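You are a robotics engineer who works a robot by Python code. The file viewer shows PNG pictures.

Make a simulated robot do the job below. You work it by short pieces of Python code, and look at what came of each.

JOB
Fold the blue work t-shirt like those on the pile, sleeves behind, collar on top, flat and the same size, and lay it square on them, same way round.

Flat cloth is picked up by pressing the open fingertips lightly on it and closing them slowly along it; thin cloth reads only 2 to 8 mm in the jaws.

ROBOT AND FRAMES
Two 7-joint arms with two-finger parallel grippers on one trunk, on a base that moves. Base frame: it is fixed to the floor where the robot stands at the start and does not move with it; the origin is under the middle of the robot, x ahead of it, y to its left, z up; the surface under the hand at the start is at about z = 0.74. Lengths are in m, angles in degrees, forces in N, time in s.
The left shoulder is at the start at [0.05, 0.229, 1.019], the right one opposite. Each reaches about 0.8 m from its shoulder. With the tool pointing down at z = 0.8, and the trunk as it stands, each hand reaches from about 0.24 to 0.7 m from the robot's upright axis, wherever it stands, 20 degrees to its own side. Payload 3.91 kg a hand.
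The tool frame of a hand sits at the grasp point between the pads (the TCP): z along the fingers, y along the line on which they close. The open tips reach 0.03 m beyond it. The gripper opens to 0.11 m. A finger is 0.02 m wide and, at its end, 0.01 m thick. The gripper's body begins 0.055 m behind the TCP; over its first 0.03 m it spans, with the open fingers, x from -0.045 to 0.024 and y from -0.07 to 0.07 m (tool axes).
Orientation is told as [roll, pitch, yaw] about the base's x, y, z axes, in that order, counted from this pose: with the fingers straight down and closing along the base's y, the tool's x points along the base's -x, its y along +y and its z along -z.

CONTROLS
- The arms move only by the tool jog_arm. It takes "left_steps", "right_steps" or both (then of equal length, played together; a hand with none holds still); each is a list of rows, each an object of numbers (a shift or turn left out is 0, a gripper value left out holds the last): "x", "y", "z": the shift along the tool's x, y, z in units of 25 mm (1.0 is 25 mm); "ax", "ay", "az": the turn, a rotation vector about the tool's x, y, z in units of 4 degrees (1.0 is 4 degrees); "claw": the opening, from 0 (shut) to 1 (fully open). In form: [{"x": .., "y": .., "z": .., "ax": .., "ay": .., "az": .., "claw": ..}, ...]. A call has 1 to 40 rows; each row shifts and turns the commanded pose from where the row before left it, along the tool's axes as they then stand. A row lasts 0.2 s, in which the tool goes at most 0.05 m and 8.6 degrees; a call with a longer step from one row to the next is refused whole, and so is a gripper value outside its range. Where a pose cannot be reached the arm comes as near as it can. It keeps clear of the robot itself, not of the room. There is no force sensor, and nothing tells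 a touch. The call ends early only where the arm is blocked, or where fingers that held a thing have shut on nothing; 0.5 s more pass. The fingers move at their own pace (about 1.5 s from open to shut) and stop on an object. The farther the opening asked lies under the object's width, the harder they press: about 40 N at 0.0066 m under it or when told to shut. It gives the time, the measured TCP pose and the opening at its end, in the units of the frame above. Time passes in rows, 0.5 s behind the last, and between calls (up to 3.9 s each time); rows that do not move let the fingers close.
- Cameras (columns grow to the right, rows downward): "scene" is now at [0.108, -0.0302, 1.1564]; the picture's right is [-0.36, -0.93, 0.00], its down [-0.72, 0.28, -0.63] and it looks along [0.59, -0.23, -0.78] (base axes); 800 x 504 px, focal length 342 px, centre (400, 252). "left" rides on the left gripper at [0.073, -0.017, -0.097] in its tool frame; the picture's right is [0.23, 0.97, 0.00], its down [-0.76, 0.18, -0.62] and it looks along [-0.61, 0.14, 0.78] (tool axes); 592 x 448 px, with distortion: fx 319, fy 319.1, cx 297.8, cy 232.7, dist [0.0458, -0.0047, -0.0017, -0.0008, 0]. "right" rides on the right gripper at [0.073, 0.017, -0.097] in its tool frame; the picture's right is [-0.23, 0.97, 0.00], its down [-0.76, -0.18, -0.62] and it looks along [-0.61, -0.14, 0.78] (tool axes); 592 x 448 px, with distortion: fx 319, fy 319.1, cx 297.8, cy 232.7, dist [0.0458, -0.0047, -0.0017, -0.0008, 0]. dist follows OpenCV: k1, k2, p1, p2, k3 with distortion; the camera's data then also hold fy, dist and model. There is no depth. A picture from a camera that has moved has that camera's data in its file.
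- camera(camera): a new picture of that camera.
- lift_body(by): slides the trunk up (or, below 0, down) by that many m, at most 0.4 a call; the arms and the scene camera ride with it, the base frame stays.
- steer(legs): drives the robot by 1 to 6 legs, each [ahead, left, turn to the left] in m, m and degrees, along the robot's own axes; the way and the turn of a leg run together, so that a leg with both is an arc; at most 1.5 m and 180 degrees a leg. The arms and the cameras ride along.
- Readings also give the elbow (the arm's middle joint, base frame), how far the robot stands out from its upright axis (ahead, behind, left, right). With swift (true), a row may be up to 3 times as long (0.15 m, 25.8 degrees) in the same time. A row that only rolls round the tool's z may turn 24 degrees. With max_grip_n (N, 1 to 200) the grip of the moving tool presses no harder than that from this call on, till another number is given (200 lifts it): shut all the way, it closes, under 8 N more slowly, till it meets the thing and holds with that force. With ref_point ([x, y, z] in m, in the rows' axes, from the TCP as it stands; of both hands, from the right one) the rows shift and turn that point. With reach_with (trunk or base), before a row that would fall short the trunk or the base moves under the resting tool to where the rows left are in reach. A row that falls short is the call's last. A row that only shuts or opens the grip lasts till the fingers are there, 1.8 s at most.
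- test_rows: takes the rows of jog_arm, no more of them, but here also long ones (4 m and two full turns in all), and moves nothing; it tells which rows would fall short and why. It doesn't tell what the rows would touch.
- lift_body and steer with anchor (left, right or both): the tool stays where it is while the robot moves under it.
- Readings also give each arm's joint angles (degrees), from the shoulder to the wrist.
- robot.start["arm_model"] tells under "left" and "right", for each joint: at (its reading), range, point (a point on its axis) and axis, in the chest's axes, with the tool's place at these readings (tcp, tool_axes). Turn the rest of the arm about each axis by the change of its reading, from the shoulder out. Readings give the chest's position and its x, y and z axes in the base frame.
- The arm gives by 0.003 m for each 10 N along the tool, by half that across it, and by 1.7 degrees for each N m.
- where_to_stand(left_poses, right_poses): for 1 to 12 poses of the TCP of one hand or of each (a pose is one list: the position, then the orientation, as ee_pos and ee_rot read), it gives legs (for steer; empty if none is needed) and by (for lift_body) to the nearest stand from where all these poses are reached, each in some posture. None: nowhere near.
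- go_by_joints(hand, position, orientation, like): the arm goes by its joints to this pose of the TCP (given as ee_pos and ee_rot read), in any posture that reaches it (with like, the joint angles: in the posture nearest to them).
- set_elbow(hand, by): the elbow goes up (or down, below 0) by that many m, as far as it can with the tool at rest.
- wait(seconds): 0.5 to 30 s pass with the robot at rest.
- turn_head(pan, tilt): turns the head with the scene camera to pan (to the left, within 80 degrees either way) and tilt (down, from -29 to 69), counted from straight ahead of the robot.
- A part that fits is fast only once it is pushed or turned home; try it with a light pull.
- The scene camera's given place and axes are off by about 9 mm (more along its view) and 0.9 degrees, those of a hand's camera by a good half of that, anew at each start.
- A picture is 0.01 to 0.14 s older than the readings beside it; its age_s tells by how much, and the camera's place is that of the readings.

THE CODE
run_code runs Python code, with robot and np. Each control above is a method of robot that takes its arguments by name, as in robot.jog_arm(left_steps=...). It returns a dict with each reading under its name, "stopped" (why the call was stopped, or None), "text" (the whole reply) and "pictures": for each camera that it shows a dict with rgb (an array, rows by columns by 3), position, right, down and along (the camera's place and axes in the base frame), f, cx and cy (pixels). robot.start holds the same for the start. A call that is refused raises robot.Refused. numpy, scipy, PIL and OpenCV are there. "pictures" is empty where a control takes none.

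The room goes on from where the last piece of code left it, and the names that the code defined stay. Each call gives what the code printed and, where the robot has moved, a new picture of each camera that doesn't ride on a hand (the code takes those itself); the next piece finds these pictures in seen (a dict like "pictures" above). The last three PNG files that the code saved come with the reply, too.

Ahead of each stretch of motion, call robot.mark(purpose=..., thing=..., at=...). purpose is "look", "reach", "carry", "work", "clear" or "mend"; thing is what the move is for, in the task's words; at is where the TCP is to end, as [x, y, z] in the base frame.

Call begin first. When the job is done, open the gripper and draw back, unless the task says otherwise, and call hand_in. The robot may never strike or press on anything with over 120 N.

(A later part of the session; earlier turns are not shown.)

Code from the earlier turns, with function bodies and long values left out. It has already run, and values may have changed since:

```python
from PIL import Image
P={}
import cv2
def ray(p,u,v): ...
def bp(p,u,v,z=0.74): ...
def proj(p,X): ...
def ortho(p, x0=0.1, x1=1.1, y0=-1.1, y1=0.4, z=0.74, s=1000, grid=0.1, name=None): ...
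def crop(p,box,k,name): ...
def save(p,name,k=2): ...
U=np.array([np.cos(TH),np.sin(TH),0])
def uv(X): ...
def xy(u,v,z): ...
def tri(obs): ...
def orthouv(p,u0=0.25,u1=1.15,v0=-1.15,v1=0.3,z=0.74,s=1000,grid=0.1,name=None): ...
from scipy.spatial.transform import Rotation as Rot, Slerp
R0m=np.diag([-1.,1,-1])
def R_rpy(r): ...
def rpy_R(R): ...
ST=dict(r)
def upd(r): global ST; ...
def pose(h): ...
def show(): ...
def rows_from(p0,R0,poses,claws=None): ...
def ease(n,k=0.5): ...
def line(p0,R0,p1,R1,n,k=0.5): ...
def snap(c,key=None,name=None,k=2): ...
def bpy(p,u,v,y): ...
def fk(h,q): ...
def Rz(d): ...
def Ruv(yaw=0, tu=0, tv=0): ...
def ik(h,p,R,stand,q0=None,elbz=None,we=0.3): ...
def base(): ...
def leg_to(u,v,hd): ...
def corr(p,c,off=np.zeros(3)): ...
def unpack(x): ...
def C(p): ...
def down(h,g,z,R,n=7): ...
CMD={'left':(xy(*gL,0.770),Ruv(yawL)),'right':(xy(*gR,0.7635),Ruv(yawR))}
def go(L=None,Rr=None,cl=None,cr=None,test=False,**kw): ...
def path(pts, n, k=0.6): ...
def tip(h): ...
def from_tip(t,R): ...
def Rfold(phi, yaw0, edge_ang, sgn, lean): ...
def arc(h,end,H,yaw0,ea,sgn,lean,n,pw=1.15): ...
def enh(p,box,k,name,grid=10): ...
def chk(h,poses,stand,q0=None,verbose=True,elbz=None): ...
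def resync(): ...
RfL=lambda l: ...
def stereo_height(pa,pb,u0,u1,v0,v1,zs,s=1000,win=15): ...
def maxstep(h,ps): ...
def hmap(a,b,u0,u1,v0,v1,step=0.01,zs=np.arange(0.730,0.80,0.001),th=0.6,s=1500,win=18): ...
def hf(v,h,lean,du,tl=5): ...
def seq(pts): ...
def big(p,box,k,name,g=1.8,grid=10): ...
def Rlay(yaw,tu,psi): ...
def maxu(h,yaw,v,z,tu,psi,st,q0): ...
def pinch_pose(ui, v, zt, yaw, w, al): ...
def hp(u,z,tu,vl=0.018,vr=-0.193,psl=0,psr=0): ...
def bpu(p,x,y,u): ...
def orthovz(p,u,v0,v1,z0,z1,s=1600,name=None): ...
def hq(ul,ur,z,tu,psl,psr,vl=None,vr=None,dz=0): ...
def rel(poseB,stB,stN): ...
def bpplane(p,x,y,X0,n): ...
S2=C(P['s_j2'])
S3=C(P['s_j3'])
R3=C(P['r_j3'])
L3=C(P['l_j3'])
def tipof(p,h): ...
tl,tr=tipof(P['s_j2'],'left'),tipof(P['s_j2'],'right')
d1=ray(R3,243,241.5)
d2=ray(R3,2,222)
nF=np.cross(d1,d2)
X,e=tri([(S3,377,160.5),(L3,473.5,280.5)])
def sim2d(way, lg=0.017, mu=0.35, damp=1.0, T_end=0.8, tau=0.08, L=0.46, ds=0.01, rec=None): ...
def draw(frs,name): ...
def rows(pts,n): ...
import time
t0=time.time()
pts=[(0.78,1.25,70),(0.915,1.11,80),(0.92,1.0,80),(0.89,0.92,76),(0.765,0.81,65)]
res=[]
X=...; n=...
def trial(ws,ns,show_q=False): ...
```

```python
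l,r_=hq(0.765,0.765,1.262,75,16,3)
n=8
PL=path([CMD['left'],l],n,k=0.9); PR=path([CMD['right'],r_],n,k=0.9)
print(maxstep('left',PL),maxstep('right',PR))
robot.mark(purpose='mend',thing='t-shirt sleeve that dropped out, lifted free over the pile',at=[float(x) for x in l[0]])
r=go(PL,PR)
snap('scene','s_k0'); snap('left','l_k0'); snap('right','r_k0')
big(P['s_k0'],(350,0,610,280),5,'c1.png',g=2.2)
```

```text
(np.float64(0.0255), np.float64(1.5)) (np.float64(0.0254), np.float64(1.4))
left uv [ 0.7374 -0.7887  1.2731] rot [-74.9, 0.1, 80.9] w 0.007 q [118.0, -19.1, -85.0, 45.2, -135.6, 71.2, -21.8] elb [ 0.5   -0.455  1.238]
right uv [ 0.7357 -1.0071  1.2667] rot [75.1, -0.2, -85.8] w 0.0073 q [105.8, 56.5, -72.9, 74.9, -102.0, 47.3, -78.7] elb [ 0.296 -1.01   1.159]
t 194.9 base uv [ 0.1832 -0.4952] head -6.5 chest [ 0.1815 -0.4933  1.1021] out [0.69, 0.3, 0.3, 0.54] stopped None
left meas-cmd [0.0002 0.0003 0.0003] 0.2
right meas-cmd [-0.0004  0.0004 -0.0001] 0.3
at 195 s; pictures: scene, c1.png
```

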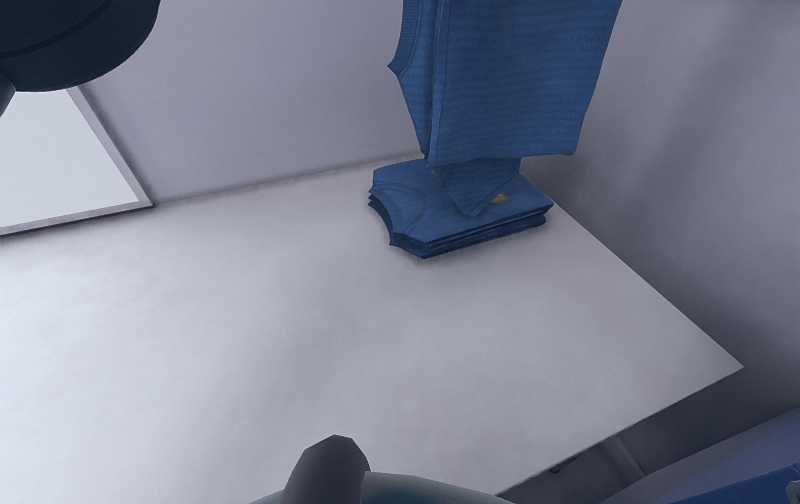

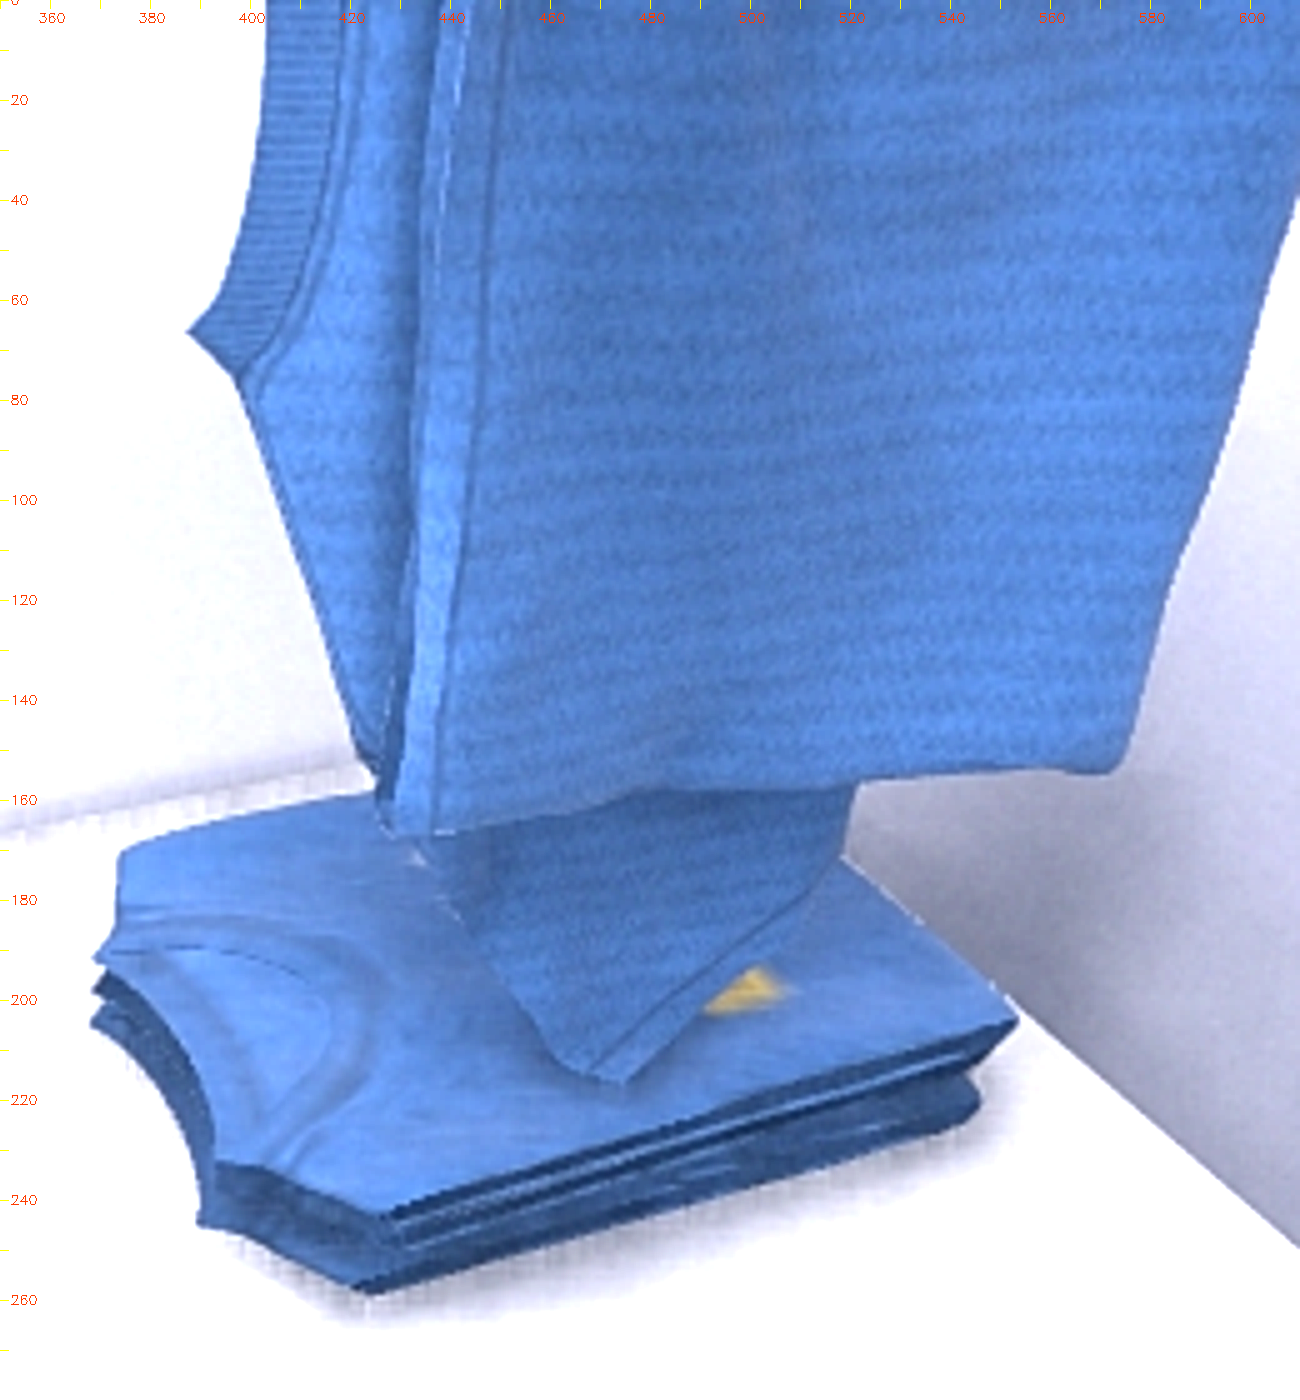

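```python
a=hq(0.845,0.852,1.185,83,23,7); b=hq(0.92,0.934,1.092,87,30,10)
n=11
PL=path([CMD['left'],a[0],b[0]],n,k=0.5); PR=path([CMD['right'],a[1],b[1]],n,k=0.5)
print(maxstep('left',PL),maxstep('right',PR))
t=robot.test_rows(left_steps=rows_from(*CMD['left'],PL),right_steps=rows_from(*CMD['right'],PR)); print(t['text'])
if 'every row is in reach' in t['text']:
    robot.mark(purpose='work',thing='t-shirt sleeve and side, folded under on the pile',at=[float(x) for x in b[0][0]])
    r=go(PL,PR)
    snap('scene','s_k1'); snap('left','l_k1','l_k1.png'); snap('right','r_k1','r_k1.png')
    big(P['s_k1'],(340,0,600,280),5,'c1.png',g=2.2)
```

```text
(np.float64(0.0275), np.float64(2.5)) (np.float64(0.0284), np.float64(2.0))
every row is in reach
left uv [ 0.8936 -0.7824  1.0964] rot [-86.8, -0.3, 66.9] w 0.007 q [94.5, -17.4, -106.7, 24.9, -161.9, 24.1, 1.3] elb [ 0.538 -0.455  1.119]
right uv [ 0.9041 -1.0028  1.0904] rot [87.2, -0.1, -92.9] w 0.0073 q [85.3, 29.0, -76.0, 37.2, -134.4, 7.8, -57.6] elb [ 0.421 -0.92   1.084]
t 198.5 base uv [ 0.1832 -0.4952] head -6.5 chest [ 0.1813 -0.4932  1.1025] out [0.85, 0.3, 0.3, 0.43] stopped None
left meas-cmd [-0.0004 -0.0004 -0.0002] 0.4
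right meas-cmd [-0.0004  0.001  -0.0002] 0.2
at 199 s; pictures: scene, l_k1.png, r_k1.png, c1.png
```

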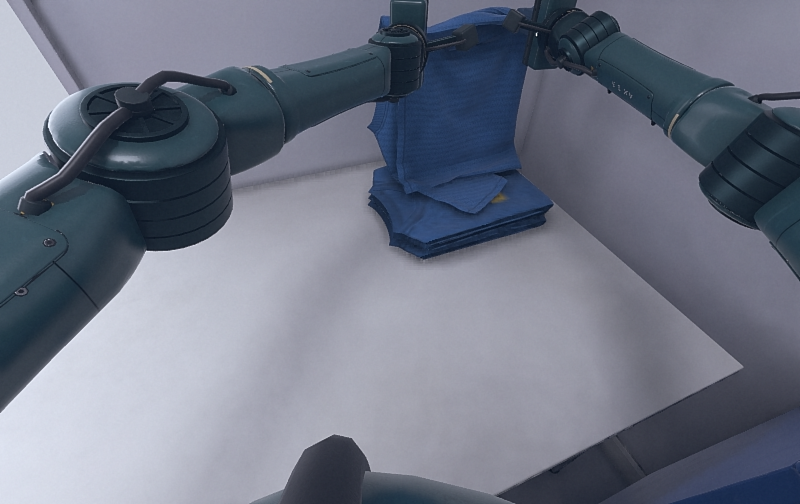

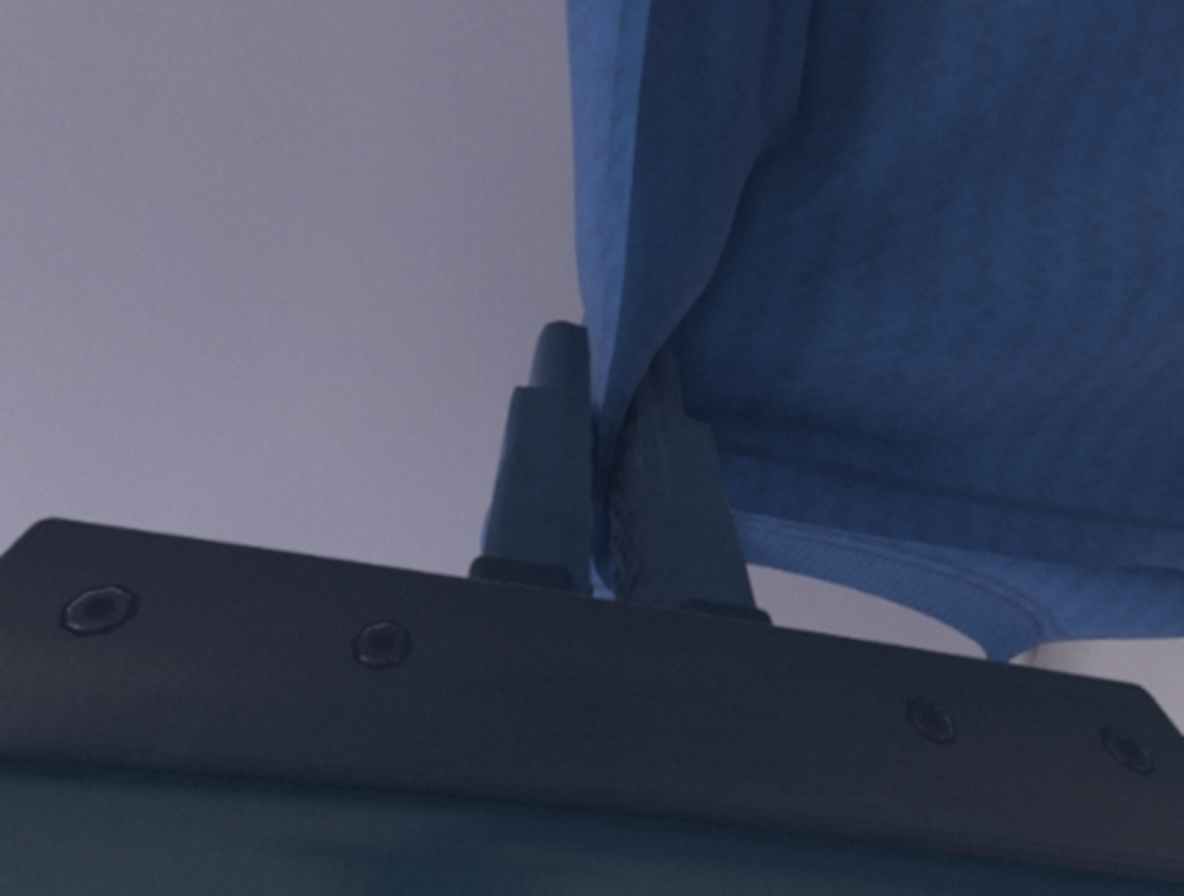

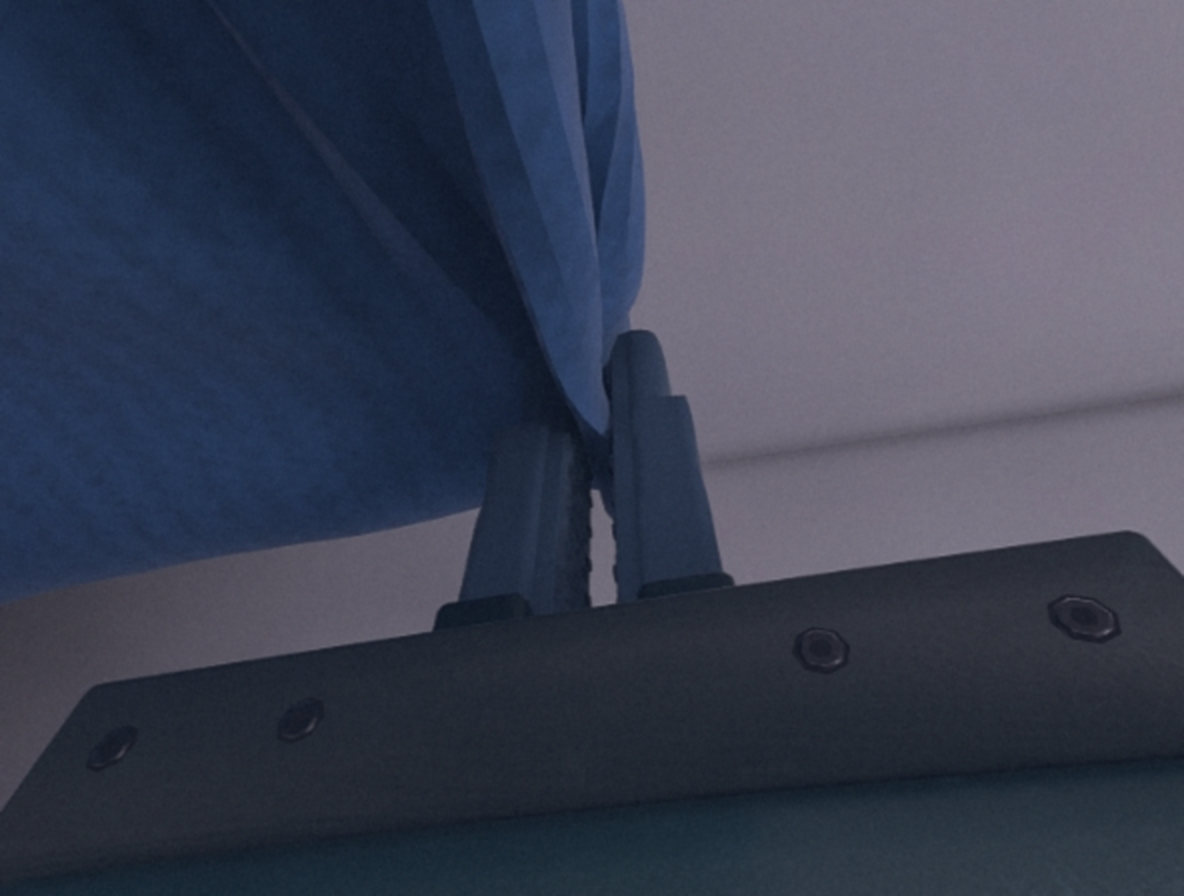

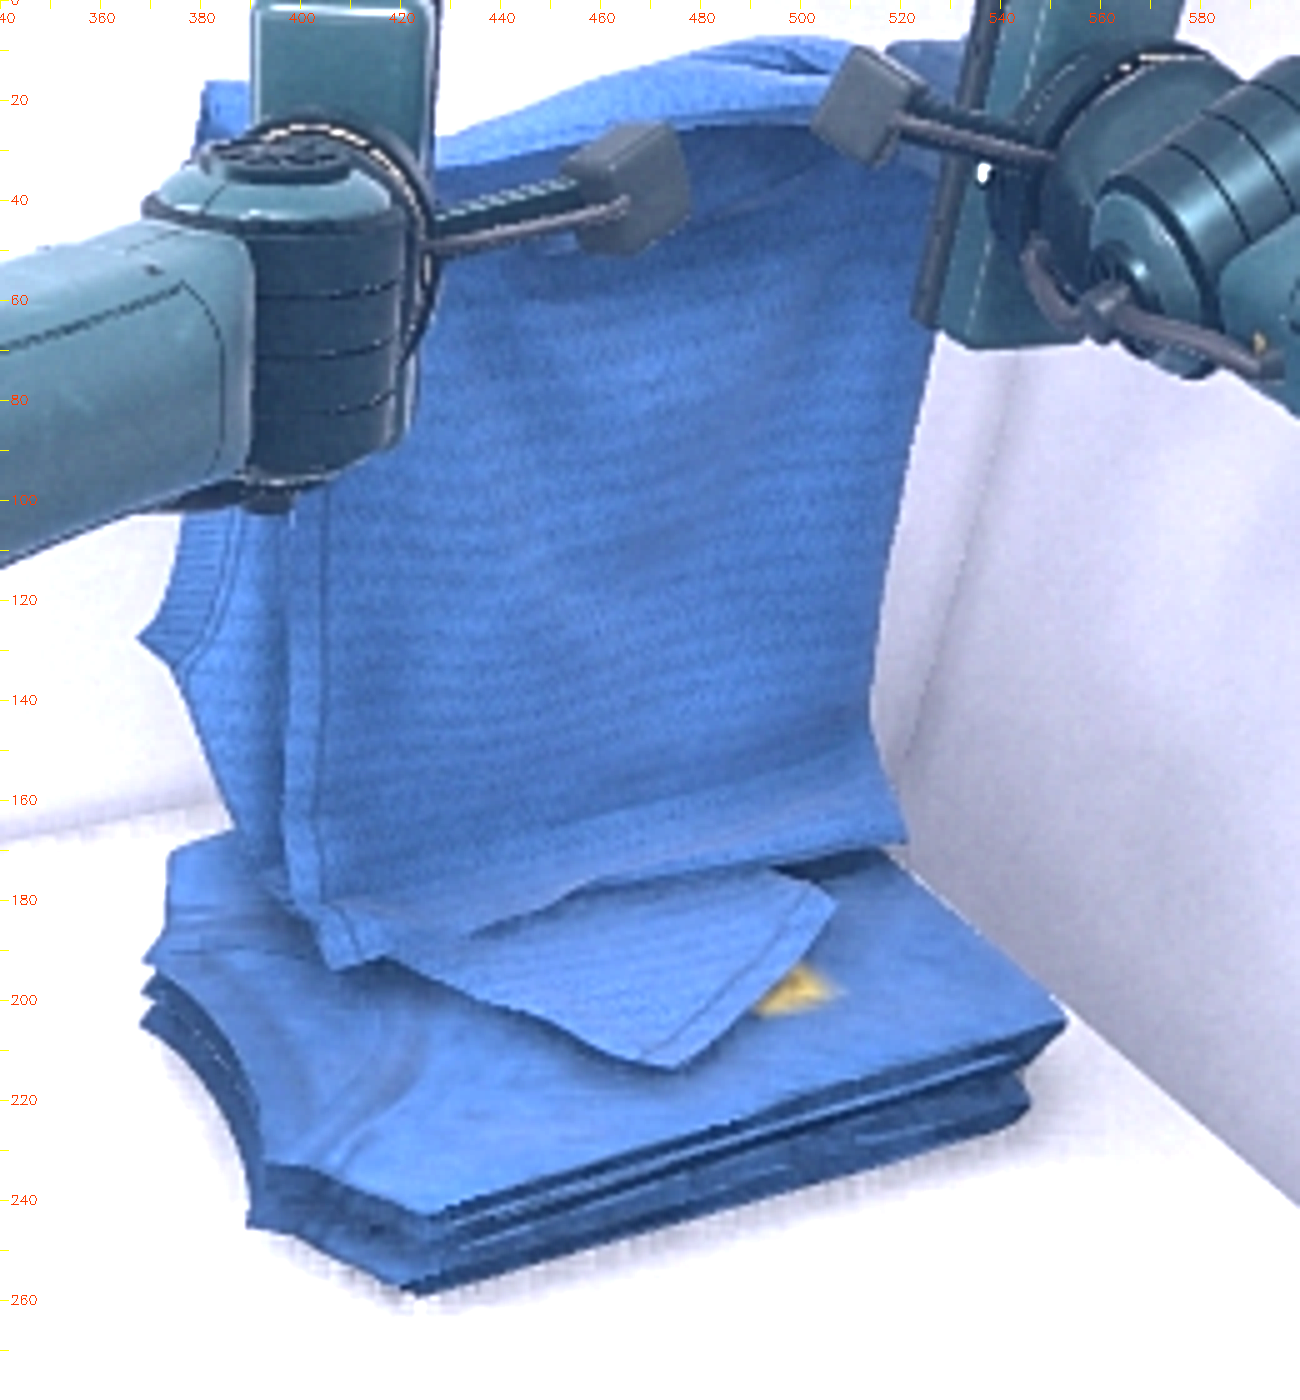

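```python
S=C(P['s_k1'])
for nm,px in[('hem corner',(407,194)),('mid',(460,176)),('F corner',(521,168.5)),('F under',(516,169.5)),('sleeve tip',(475,214)),('sleeve2',(507,180)),('hem bend',(398,172)),('F bend',(514,140)),('pile nearF',(553,204)),('pile near sh',(425,242.5))]:
    print(nm,[uv(bp(S,*px,z)).round(3).tolist() for z in(0.785,0.80,0.815)])
X,e=tri([(S,367.5,127.5),(C(P['l_k1']),499,334)]); print('neck low',uv(X).round(3),e)
```

```text
hem corner [[0.877, -0.77, 0.785], [0.858, -0.763, 0.8], [0.839, -0.755, 0.815]]
mid [[0.899, -0.914, 0.785], [0.88, -0.902, 0.8], [0.86, -0.889, 0.815]]
F corner [[0.877, -1.069, 0.785], [0.858, -1.051, 0.8], [0.838, -1.034, 0.815]]
F under [[0.877, -1.055, 0.785], [0.858, -1.038, 0.8], [0.839, -1.02, 0.815]]
sleeve tip [[0.763, -0.877, 0.785], [0.747, -0.865, 0.8], [0.732, -0.854, 0.815]]
sleeve2 [[0.846, -1.009, 0.785], [0.828, -0.994, 0.8], [0.81, -0.978, 0.815]]
hem bend [[0.966, -0.783, 0.785], [0.944, -0.775, 0.8], [0.922, -0.766, 0.815]]
F bend [[1.005, -1.136, 0.785], [0.981, -1.116, 0.8], [0.958, -1.096, 0.815]]
pile nearF [[0.734, -1.051, 0.785], [0.719, -1.034, 0.8], [0.705, -1.017, 0.815]]
pile near sh [[0.721, -0.745, 0.785], [0.707, -0.738, 0.8], [0.693, -0.731, 0.815]]
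neck low [ 0.98  -0.714  0.907] [array([-2.1, -2.4]), array([ 9.6, -1.6])]
at 199 s; pictures: none, as the robot has not moved
```

```python
ws=[hq(0.921,0.936,1.01,82,30,10),hq(0.908,0.92,0.955,77,30,10),hq(0.872,0.878,0.905,73,27,8)]
n=11
PL=path([CMD['left']]+[w[0] for w in ws],n,k=0.5); PR=path([CMD['right']]+[w[1] for w in ws],n,k=0.5)
print(maxstep('left',PL),maxstep('right',PR))
t=robot.test_rows(left_steps=rows_from(*CMD['left'],PL),right_steps=rows_from(*CMD['right'],PR)); print(t['text'])
if 'every row is in reach' in t['text']:
    robot.mark(purpose='work',thing='t-shirt body, folded back over the sleeve on the pile',at=[float(x) for x in ws[-1][0][0]])
    r=go(PL,PR)
    snap('scene','s_k2'); snap('left','l_k2','l_k2.png'); snap('right','r_k2','r_k2.png')
    big(P['s_k2'],(340,60,600,280),5,'c1.png',g=2.2)
```

```text
(np.float64(0.0225), np.float64(2.1)) (np.float64(0.023), np.float64(2.1))
every row is in reach
left uv [ 0.8458 -0.7834  0.9168] rot [-73.1, 0.2, 70.1] w 0.007 q [83.4, -17.5, -115.4, 33.7, -160.0, 34.5, 7.8] elb [ 0.537 -0.454  1.06 ]
right uv [ 0.8497 -1.0044  0.9117] rot [73.3, 0.0, -91.1] w 0.0073 q [68.0, 37.6, -71.8, 50.7, -140.1, 11.1, -54.7] elb [ 0.374 -0.952  1.011]
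t 202.6 base uv [ 0.1832 -0.4952] head -6.5 chest [ 0.1813 -0.4932  1.1022] out [0.8, 0.3, 0.3, 0.47] stopped None
left meas-cmd [-0.0006  0.0006  0.    ] 0.2
right meas-cmd [0.0001 0.0006 0.0009] 0.3
at 204 s; pictures: scene, l_k2.png, r_k2.png, c1.png
```

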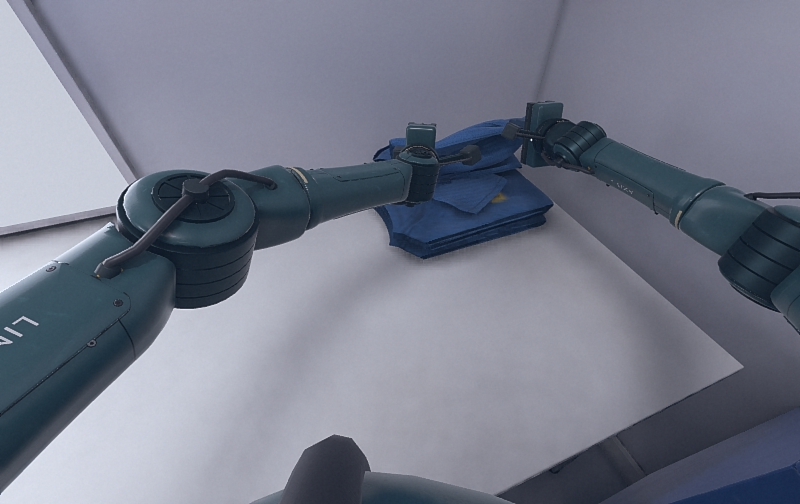

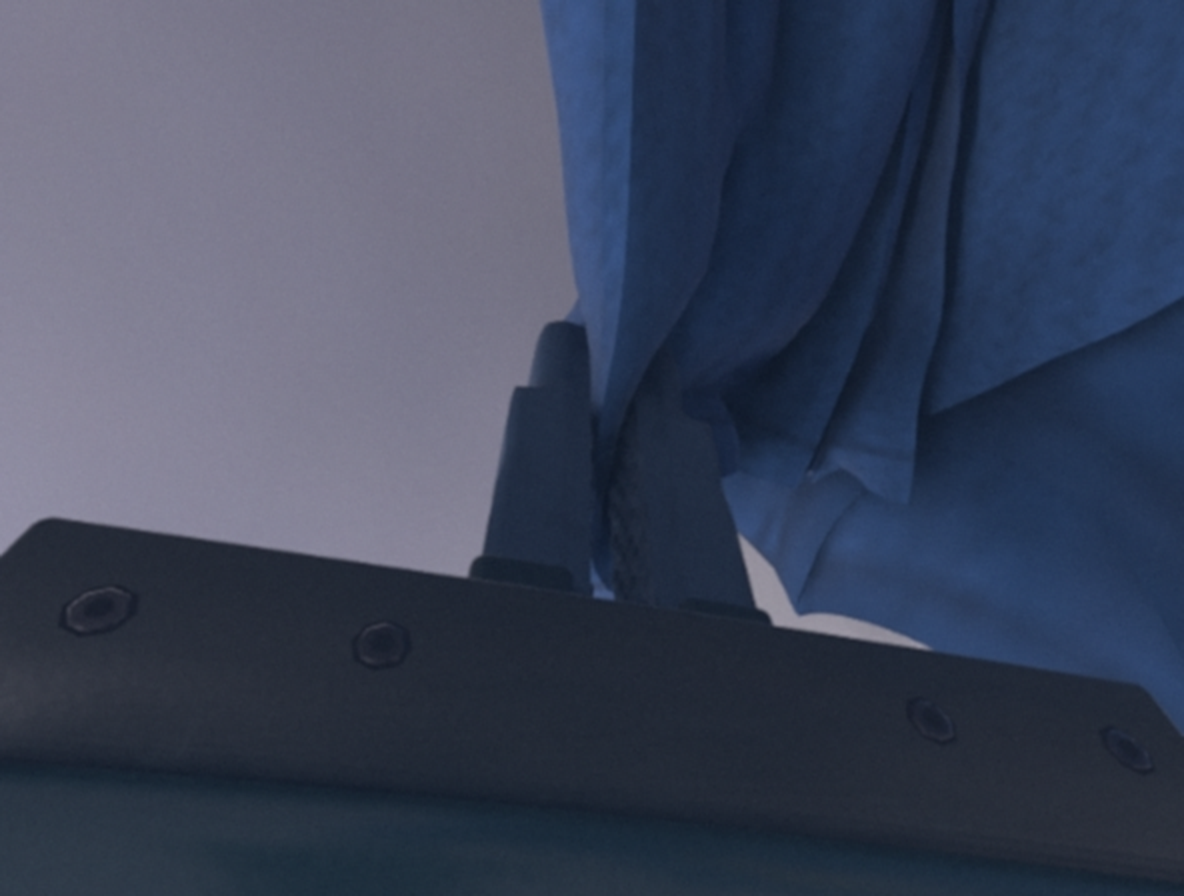

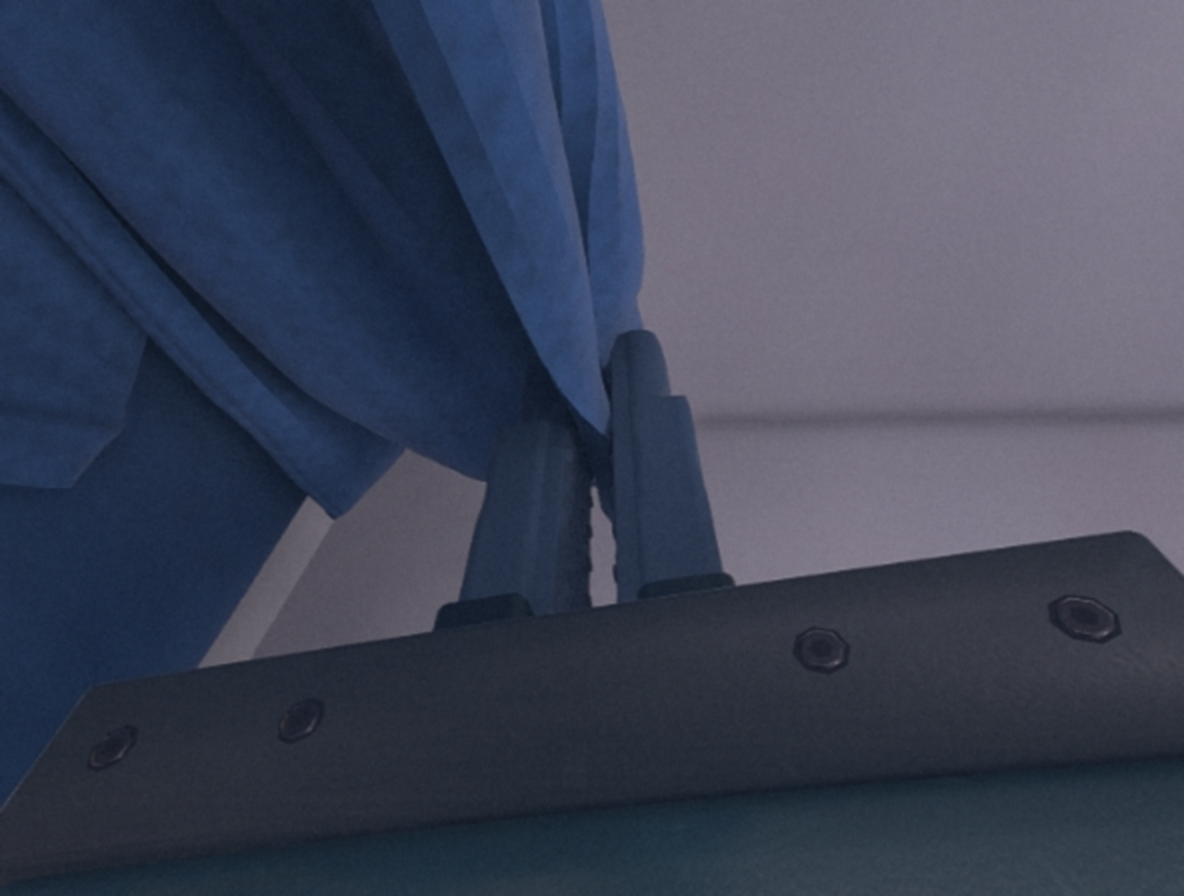

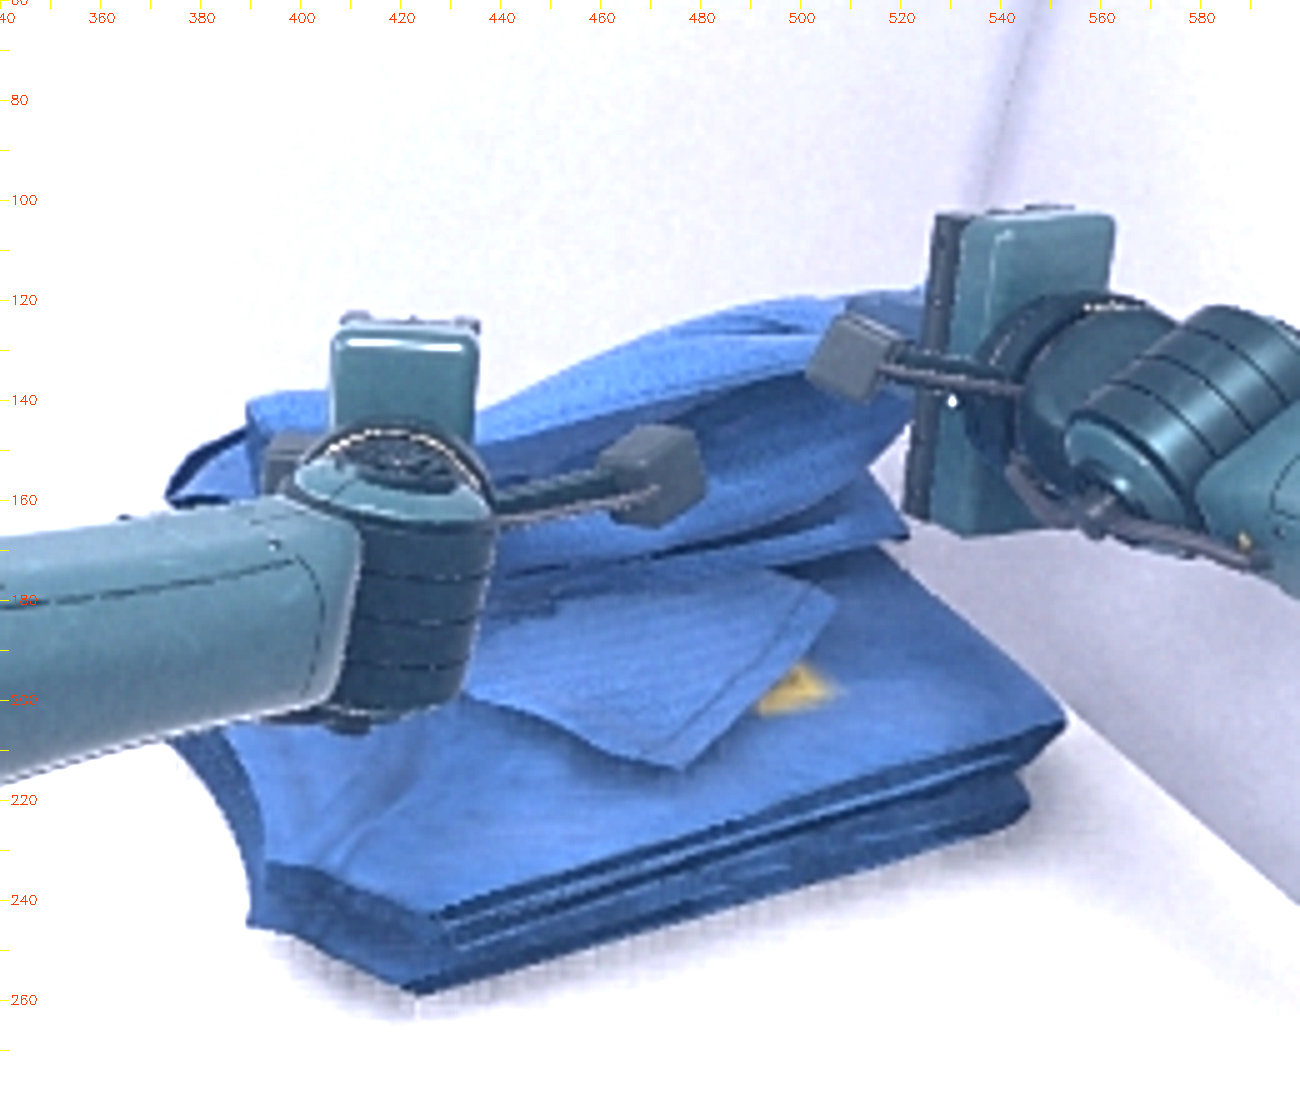

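```python
robot.mark(purpose='carry',thing='held edge of the t-shirt, to the near edge of the pile',at=[float(x) for x in xy(0.745,-0.79,0.84)])
r=upd(robot.set_elbow(hand='right',by=0.08)); show(); print(r['text'][:300])
print(uv(pose('right')[0]-CMD['right'][0]).round(4),uv(pose('left')[0]-CMD['left'][0]).round(4))
resync()
st=base()+(1.102,)
q=np.array(ST['right_joint angles'],float)
for w in[(0.82,0.822,0.865,70,23,6),(0.775,0.778,0.83,66,18,4),(0.76,0.765,0.81,64,16,4)]:
    q,e,ea,el=ik('right',*hq(*w)[1],st,q0=q); print(q.round(0),round(e,4),el.round(3))
```

```text
left uv [ 0.8458 -0.7838  0.9169] rot [-73.1, 0.2, 70.1] w 0.007 q [83.3, -17.6, -115.4, 33.6, -160.0, 34.4, 7.7] elb [ 0.537 -0.455  1.06 ]
right uv [ 0.8496 -1.0044  0.9121] rot [73.2, 0.0, -90.9] w 0.0073 q [75.1, 38.6, -88.4, 50.7, -156.5, 7.9, -25.8] elb [ 0.378 -0.956  1.037]
t 204.9 base uv [ 0.1832 -0.4952] head -6.5 chest [ 0.1813 -0.4932  1.1022] out [0.8, 0.3, 0.3, 0.47] stopped None
clock: 204.9
left_ee_pos: [0.935, -0.6749, 0.9169]
left_ee_rot: [-73.1, 0.2, 70.1]
left_gripper_width: 0.007
left_joint angles: [83.3, -17.6, -115.4, 33.6, -160.0, 34.4, 7.7]
left_elbow: [0.588, -0.386, 1.06]
right_ee_pos: [0.9657, -0.8934, 0.9121]
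right_ee_rot: [73.2, 0.0, -90.9]
right_gripper_widt
[0.     0.0006 0.0013] [-0.0007  0.0002  0.0001]
[  67.   48.  -83.   66. -162.   11.  -25.] 0.0 [ 0.327 -0.989  1.019]
[  65.   55.  -85.   73. -162.   10.  -24.] 0.0 [ 0.295 -1.005  1.019]
[  63.   55.  -85.   74. -162.   11.  -24.] 0.0 [ 0.289 -1.007  1.016]
at 205 s; pictures: scene
```

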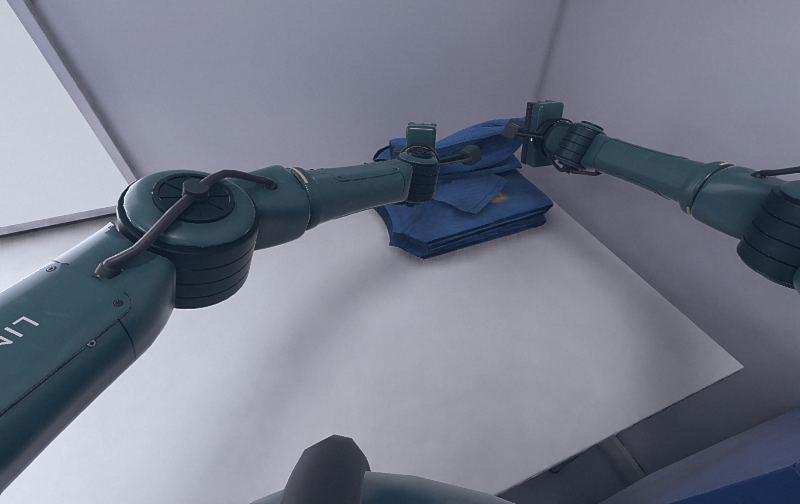

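```python
def boxdist(p,lo,hi): return np.linalg.norm(np.maximum(np.maximum(np.array(lo)-p,p-np.array(hi)),0))
def clear(q,st):
    a,A,pts=fk('right',q); Rc=Rz(st[2]+7); Cc=xy(st[0],st[1],st[3]); Pp=[uv(Rc@p+Cc) for p in pts]
    sh,el,wr=Pp[1],Pp[3],Pp[5]
    seg=[sh+(el-sh)*t for t in np.linspace(0,1,12)]+[el+(wr-el)*t for t in np.linspace(0,1,8)]
    return round(min(boxdist(p,(-0.5,-1.3,0),(0.257,-0.83,0.957)) for p in seg),3),round(min(boxdist(p,(0,-1.15,0),(0.208,-0.958,1.005)) for p in seg),3)
q0=np.array(ST['right_joint angles'],float); print('now',clear(q0,st))
for cz in(1.102,1.15):
  s_=st[:3]+(cz,)
  for tu in(64,55,48):
    for ps in(-8,4,15):
        out=[]
        for eb in(None,1.10):
            q=q0.copy()
            for f in(0.33,0.66,1):
                u_=0.878+(0.765-0.878)*f; z_=0.905+(0.812-0.905)*f
                q,e,ea,el=ik('right',*hq(u_,u_,z_,73+(tu-73)*f,0,8+(ps-8)*f)[1],s_,q0=q,elbz=eb,we=1.0)
            out.append((q.round(0)[[4,5]].tolist(),el.round(2).tolist(),clear(q,s_),round(float(e),3)))
        print(cz,tu,ps,out)
```

```text
now (np.float64(0.113), np.float64(0.138))
1.102 64 -8 [([-156.0, -10.0], [0.31, -1.01, 1.05], (np.float64(0.106), np.float64(0.092)), 0.0), ([-103.0, -20.0], [0.34, -0.99, 1.1], (np.float64(0.144), np.float64(0.137)), 0.0)]
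1.102 64 4 [([-161.0, 11.0], [0.29, -1.01, 1.02], (np.float64(0.068), np.float64(0.067)), 0.0), ([-163.0, 11.0], [0.29, -1.01, 1.02], (np.float64(0.07), np.float64(0.068)), 0.0)]
1.102 64 15 [([-163.0, 30.0], [0.28, -0.97, 0.94], (np.float64(0.01), np.float64(0.057)), 0.0), ([-163.0, 30.0], [0.28, -0.97, 0.94], (np.float64(0.01), np.float64(0.057)), 0.0)]
1.102 55 -8 [([-150.0, -11.0], [0.34, -0.99, 1.11], (np.float64(0.147), np.float64(0.14)), 0.0), ([-159.0, -10.0], [0.34, -0.99, 1.1], (np.float64(0.145), np.float64(0.135)), 0.0)]
1.102 55 4 [([-136.0, 10.0], [0.32, -1.0, 1.08], (np.float64(0.131), np.float64(0.113)), 0.0), ([-157.0, 7.0], [0.33, -1.0, 1.1], (np.float64(0.144), np.float64(0.131)), 0.0)]
1.102 55 15 [([-149.0, 28.0], [0.31, -1.0, 1.04], (np.float64(0.099), np.float64(0.09)), 0.0), ([-159.0, 22.0], [0.34, -0.99, 1.1], (np.float64(0.144), np.float64(0.135)), 0.0)]
1.102 48 -8 [([-163.0, -13.0], [0.36, -0.98, 1.13], (np.float64(0.154), np.float64(0.158)), 0.001), ([-163.0, -13.0], [0.36, -0.98, 1.13], (np.float64(0.154), np.float64(0.158)), 0.001)]
1.102 48 4 [([-100.0, 13.0], [0.34, -0.99, 1.11], (np.float64(0.146), np.float64(0.137)), 0.0), ([-101.0, 14.0], [0.34, -1.0, 1.1], (np.float64(0.144), np.float64(0.133)), 0.0)]
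1.102 48 15 [([-130.0, 30.0], [0.33, -1.0, 1.06], (np.float64(0.122), np.float64(0.111)), 0.0), ([-130.0, 24.0], [0.34, -0.99, 1.1], (np.float64(0.144), np.float64(0.137)), 0.0)]
1.15 64 -8 [([-161.0, -12.0], [0.31, -0.99, 1.06], (np.float64(0.116), np.float64(0.108)), 0.0), ([-112.0, -21.0], [0.35, -0.99, 1.1], (np.float64(0.163), np.float64(0.148)), 0.0)]
1.15 64 4 [([-163.0, 7.0], [0.29, -0.99, 1.02], (np.float64(0.075), np.float64(0.077)), 0.0), ([-163.0, 7.0], [0.29, -0.99, 1.02], (np.float64(0.075), np.float64(0.077)), 0.0)]
1.15 64 15 [([-163.0, 26.0], [0.28, -0.93, 0.93], (np.float64(0.01), np.float64(0.073)), 0.0), ([-163.0, 26.0], [0.28, -0.93, 0.94], (np.float64(0.01), np.float64(0.073)), 0.0)]
1.15 55 -8 [([-156.0, -12.0], [0.35, -0.99, 1.11], (np.float64(0.169), np.float64(0.153)), 0.0), ([-163.0, -11.0], [0.34, -0.99, 1.11], (np.float64(0.166), np.float64(0.15)), 0.0)]
1.15 55 4 [([-146.0, 8.0], [0.33, -1.0, 1.09], (np.float64(0.149), np.float64(0.133)), 0.0), ([-160.0, 7.0], [0.33, -0.99, 1.1], (np.float64(0.159), np.float64(0.141)), 0.0)]
1.15 55 15 [([-156.0, 25.0], [0.32, -0.99, 1.05], (np.float64(0.113), np.float64(0.107)), 0.0), ([-163.0, 22.0], [0.34, -0.99, 1.09], (np.float64(0.155), np.float64(0.14)), 0.0)]
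1.15 48 -8 [([-79.0, 27.0], [0.32, -0.99, 1.05], (np.float64(0.112), np.float64(0.109)), 0.0), ([-42.0, 17.0], [0.34, -0.99, 1.1], (np.float64(0.162), np.float64(0.146)), 0.0)]
1.15 48 4 [([-117.0, 3.0], [0.37, -0.98, 1.14], (np.float64(0.19), np.float64(0.183)), 0.0), ([-106.0, 14.0], [0.34, -0.99, 1.1], (np.float64(0.161), np.float64(0.144)), 0.0)]
1.15 48 15 [([-136.0, 26.0], [0.34, -0.99, 1.08], (np.float64(0.148), np.float64(0.135)), 0.0), ([-136.0, 23.0], [0.34, -0.99, 1.1], (np.float64(0.162), np.float64(0.148)), 0.0)]
at 205 s; pictures: none, as the robot has not moved
```

```python
def hq2(ul,ur,z,tul,tur,psl,psr,vl=None,vr=None): return hq(ul,ur,z,tul,psl,psr,vl,vr)[0],hq(ul,ur,z,tur,psl,psr,vl,vr)[1]
w=hq2(0.805,0.808,0.86,66,55,22,3)
n=7
PL=path([CMD['left'],w[0]],n,k=0.5); PR=path([CMD['right'],w[1]],n,k=0.5)
print(maxstep('left',PL),maxstep('right',PR))
t=robot.test_rows(left_steps=rows_from(*CMD['left'],PL),right_steps=rows_from(*CMD['right'],PR)); print(t['text'])
if 'every row is in reach' in t['text']:
    r=go(PL,PR)
    print(clear(np.array(ST['right_joint angles'],float),st))
    snap('scene','s_k3'); snap('left','l_k3','l_k3.png'); snap('right','r_k3','r_k3.png')
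    big(P['s_k3'],(340,60,600,280),5,'c1.png',g=2.0)
```

```text
(np.float64(0.0143), np.float64(1.6)) (np.float64(0.0139), np.float64(3.4))
every row is in reach
left uv [ 0.7792 -0.7867  0.8754] rot [-65.9, -0.4, 74.9] w 0.007 q [82.8, -17.1, -114.4, 47.6, -155.2, 51.0, 7.8] elb [ 0.538 -0.452  1.058]
right uv [ 0.7835 -1.0085  0.8746] rot [55.2, -0.3, -86.4] w 0.007 q [104.1, 37.7, -147.6, 64.0, -116.6, -1.4, -27.0] elb [ 0.379 -0.96   1.147]
t 207.4 base uv [ 0.1832 -0.4952] head -6.5 chest [ 0.1813 -0.4933  1.1022] out [0.74, 0.3, 0.3, 0.48] stopped None
left meas-cmd [-0.0004  0.      0.0002] 0.4
right meas-cmd [ 0.0001 -0.0008  0.0004] 0.5
(np.float64(0.161), np.float64(0.177))
at 208 s; pictures: scene, l_k3.png, r_k3.png, c1.png
```

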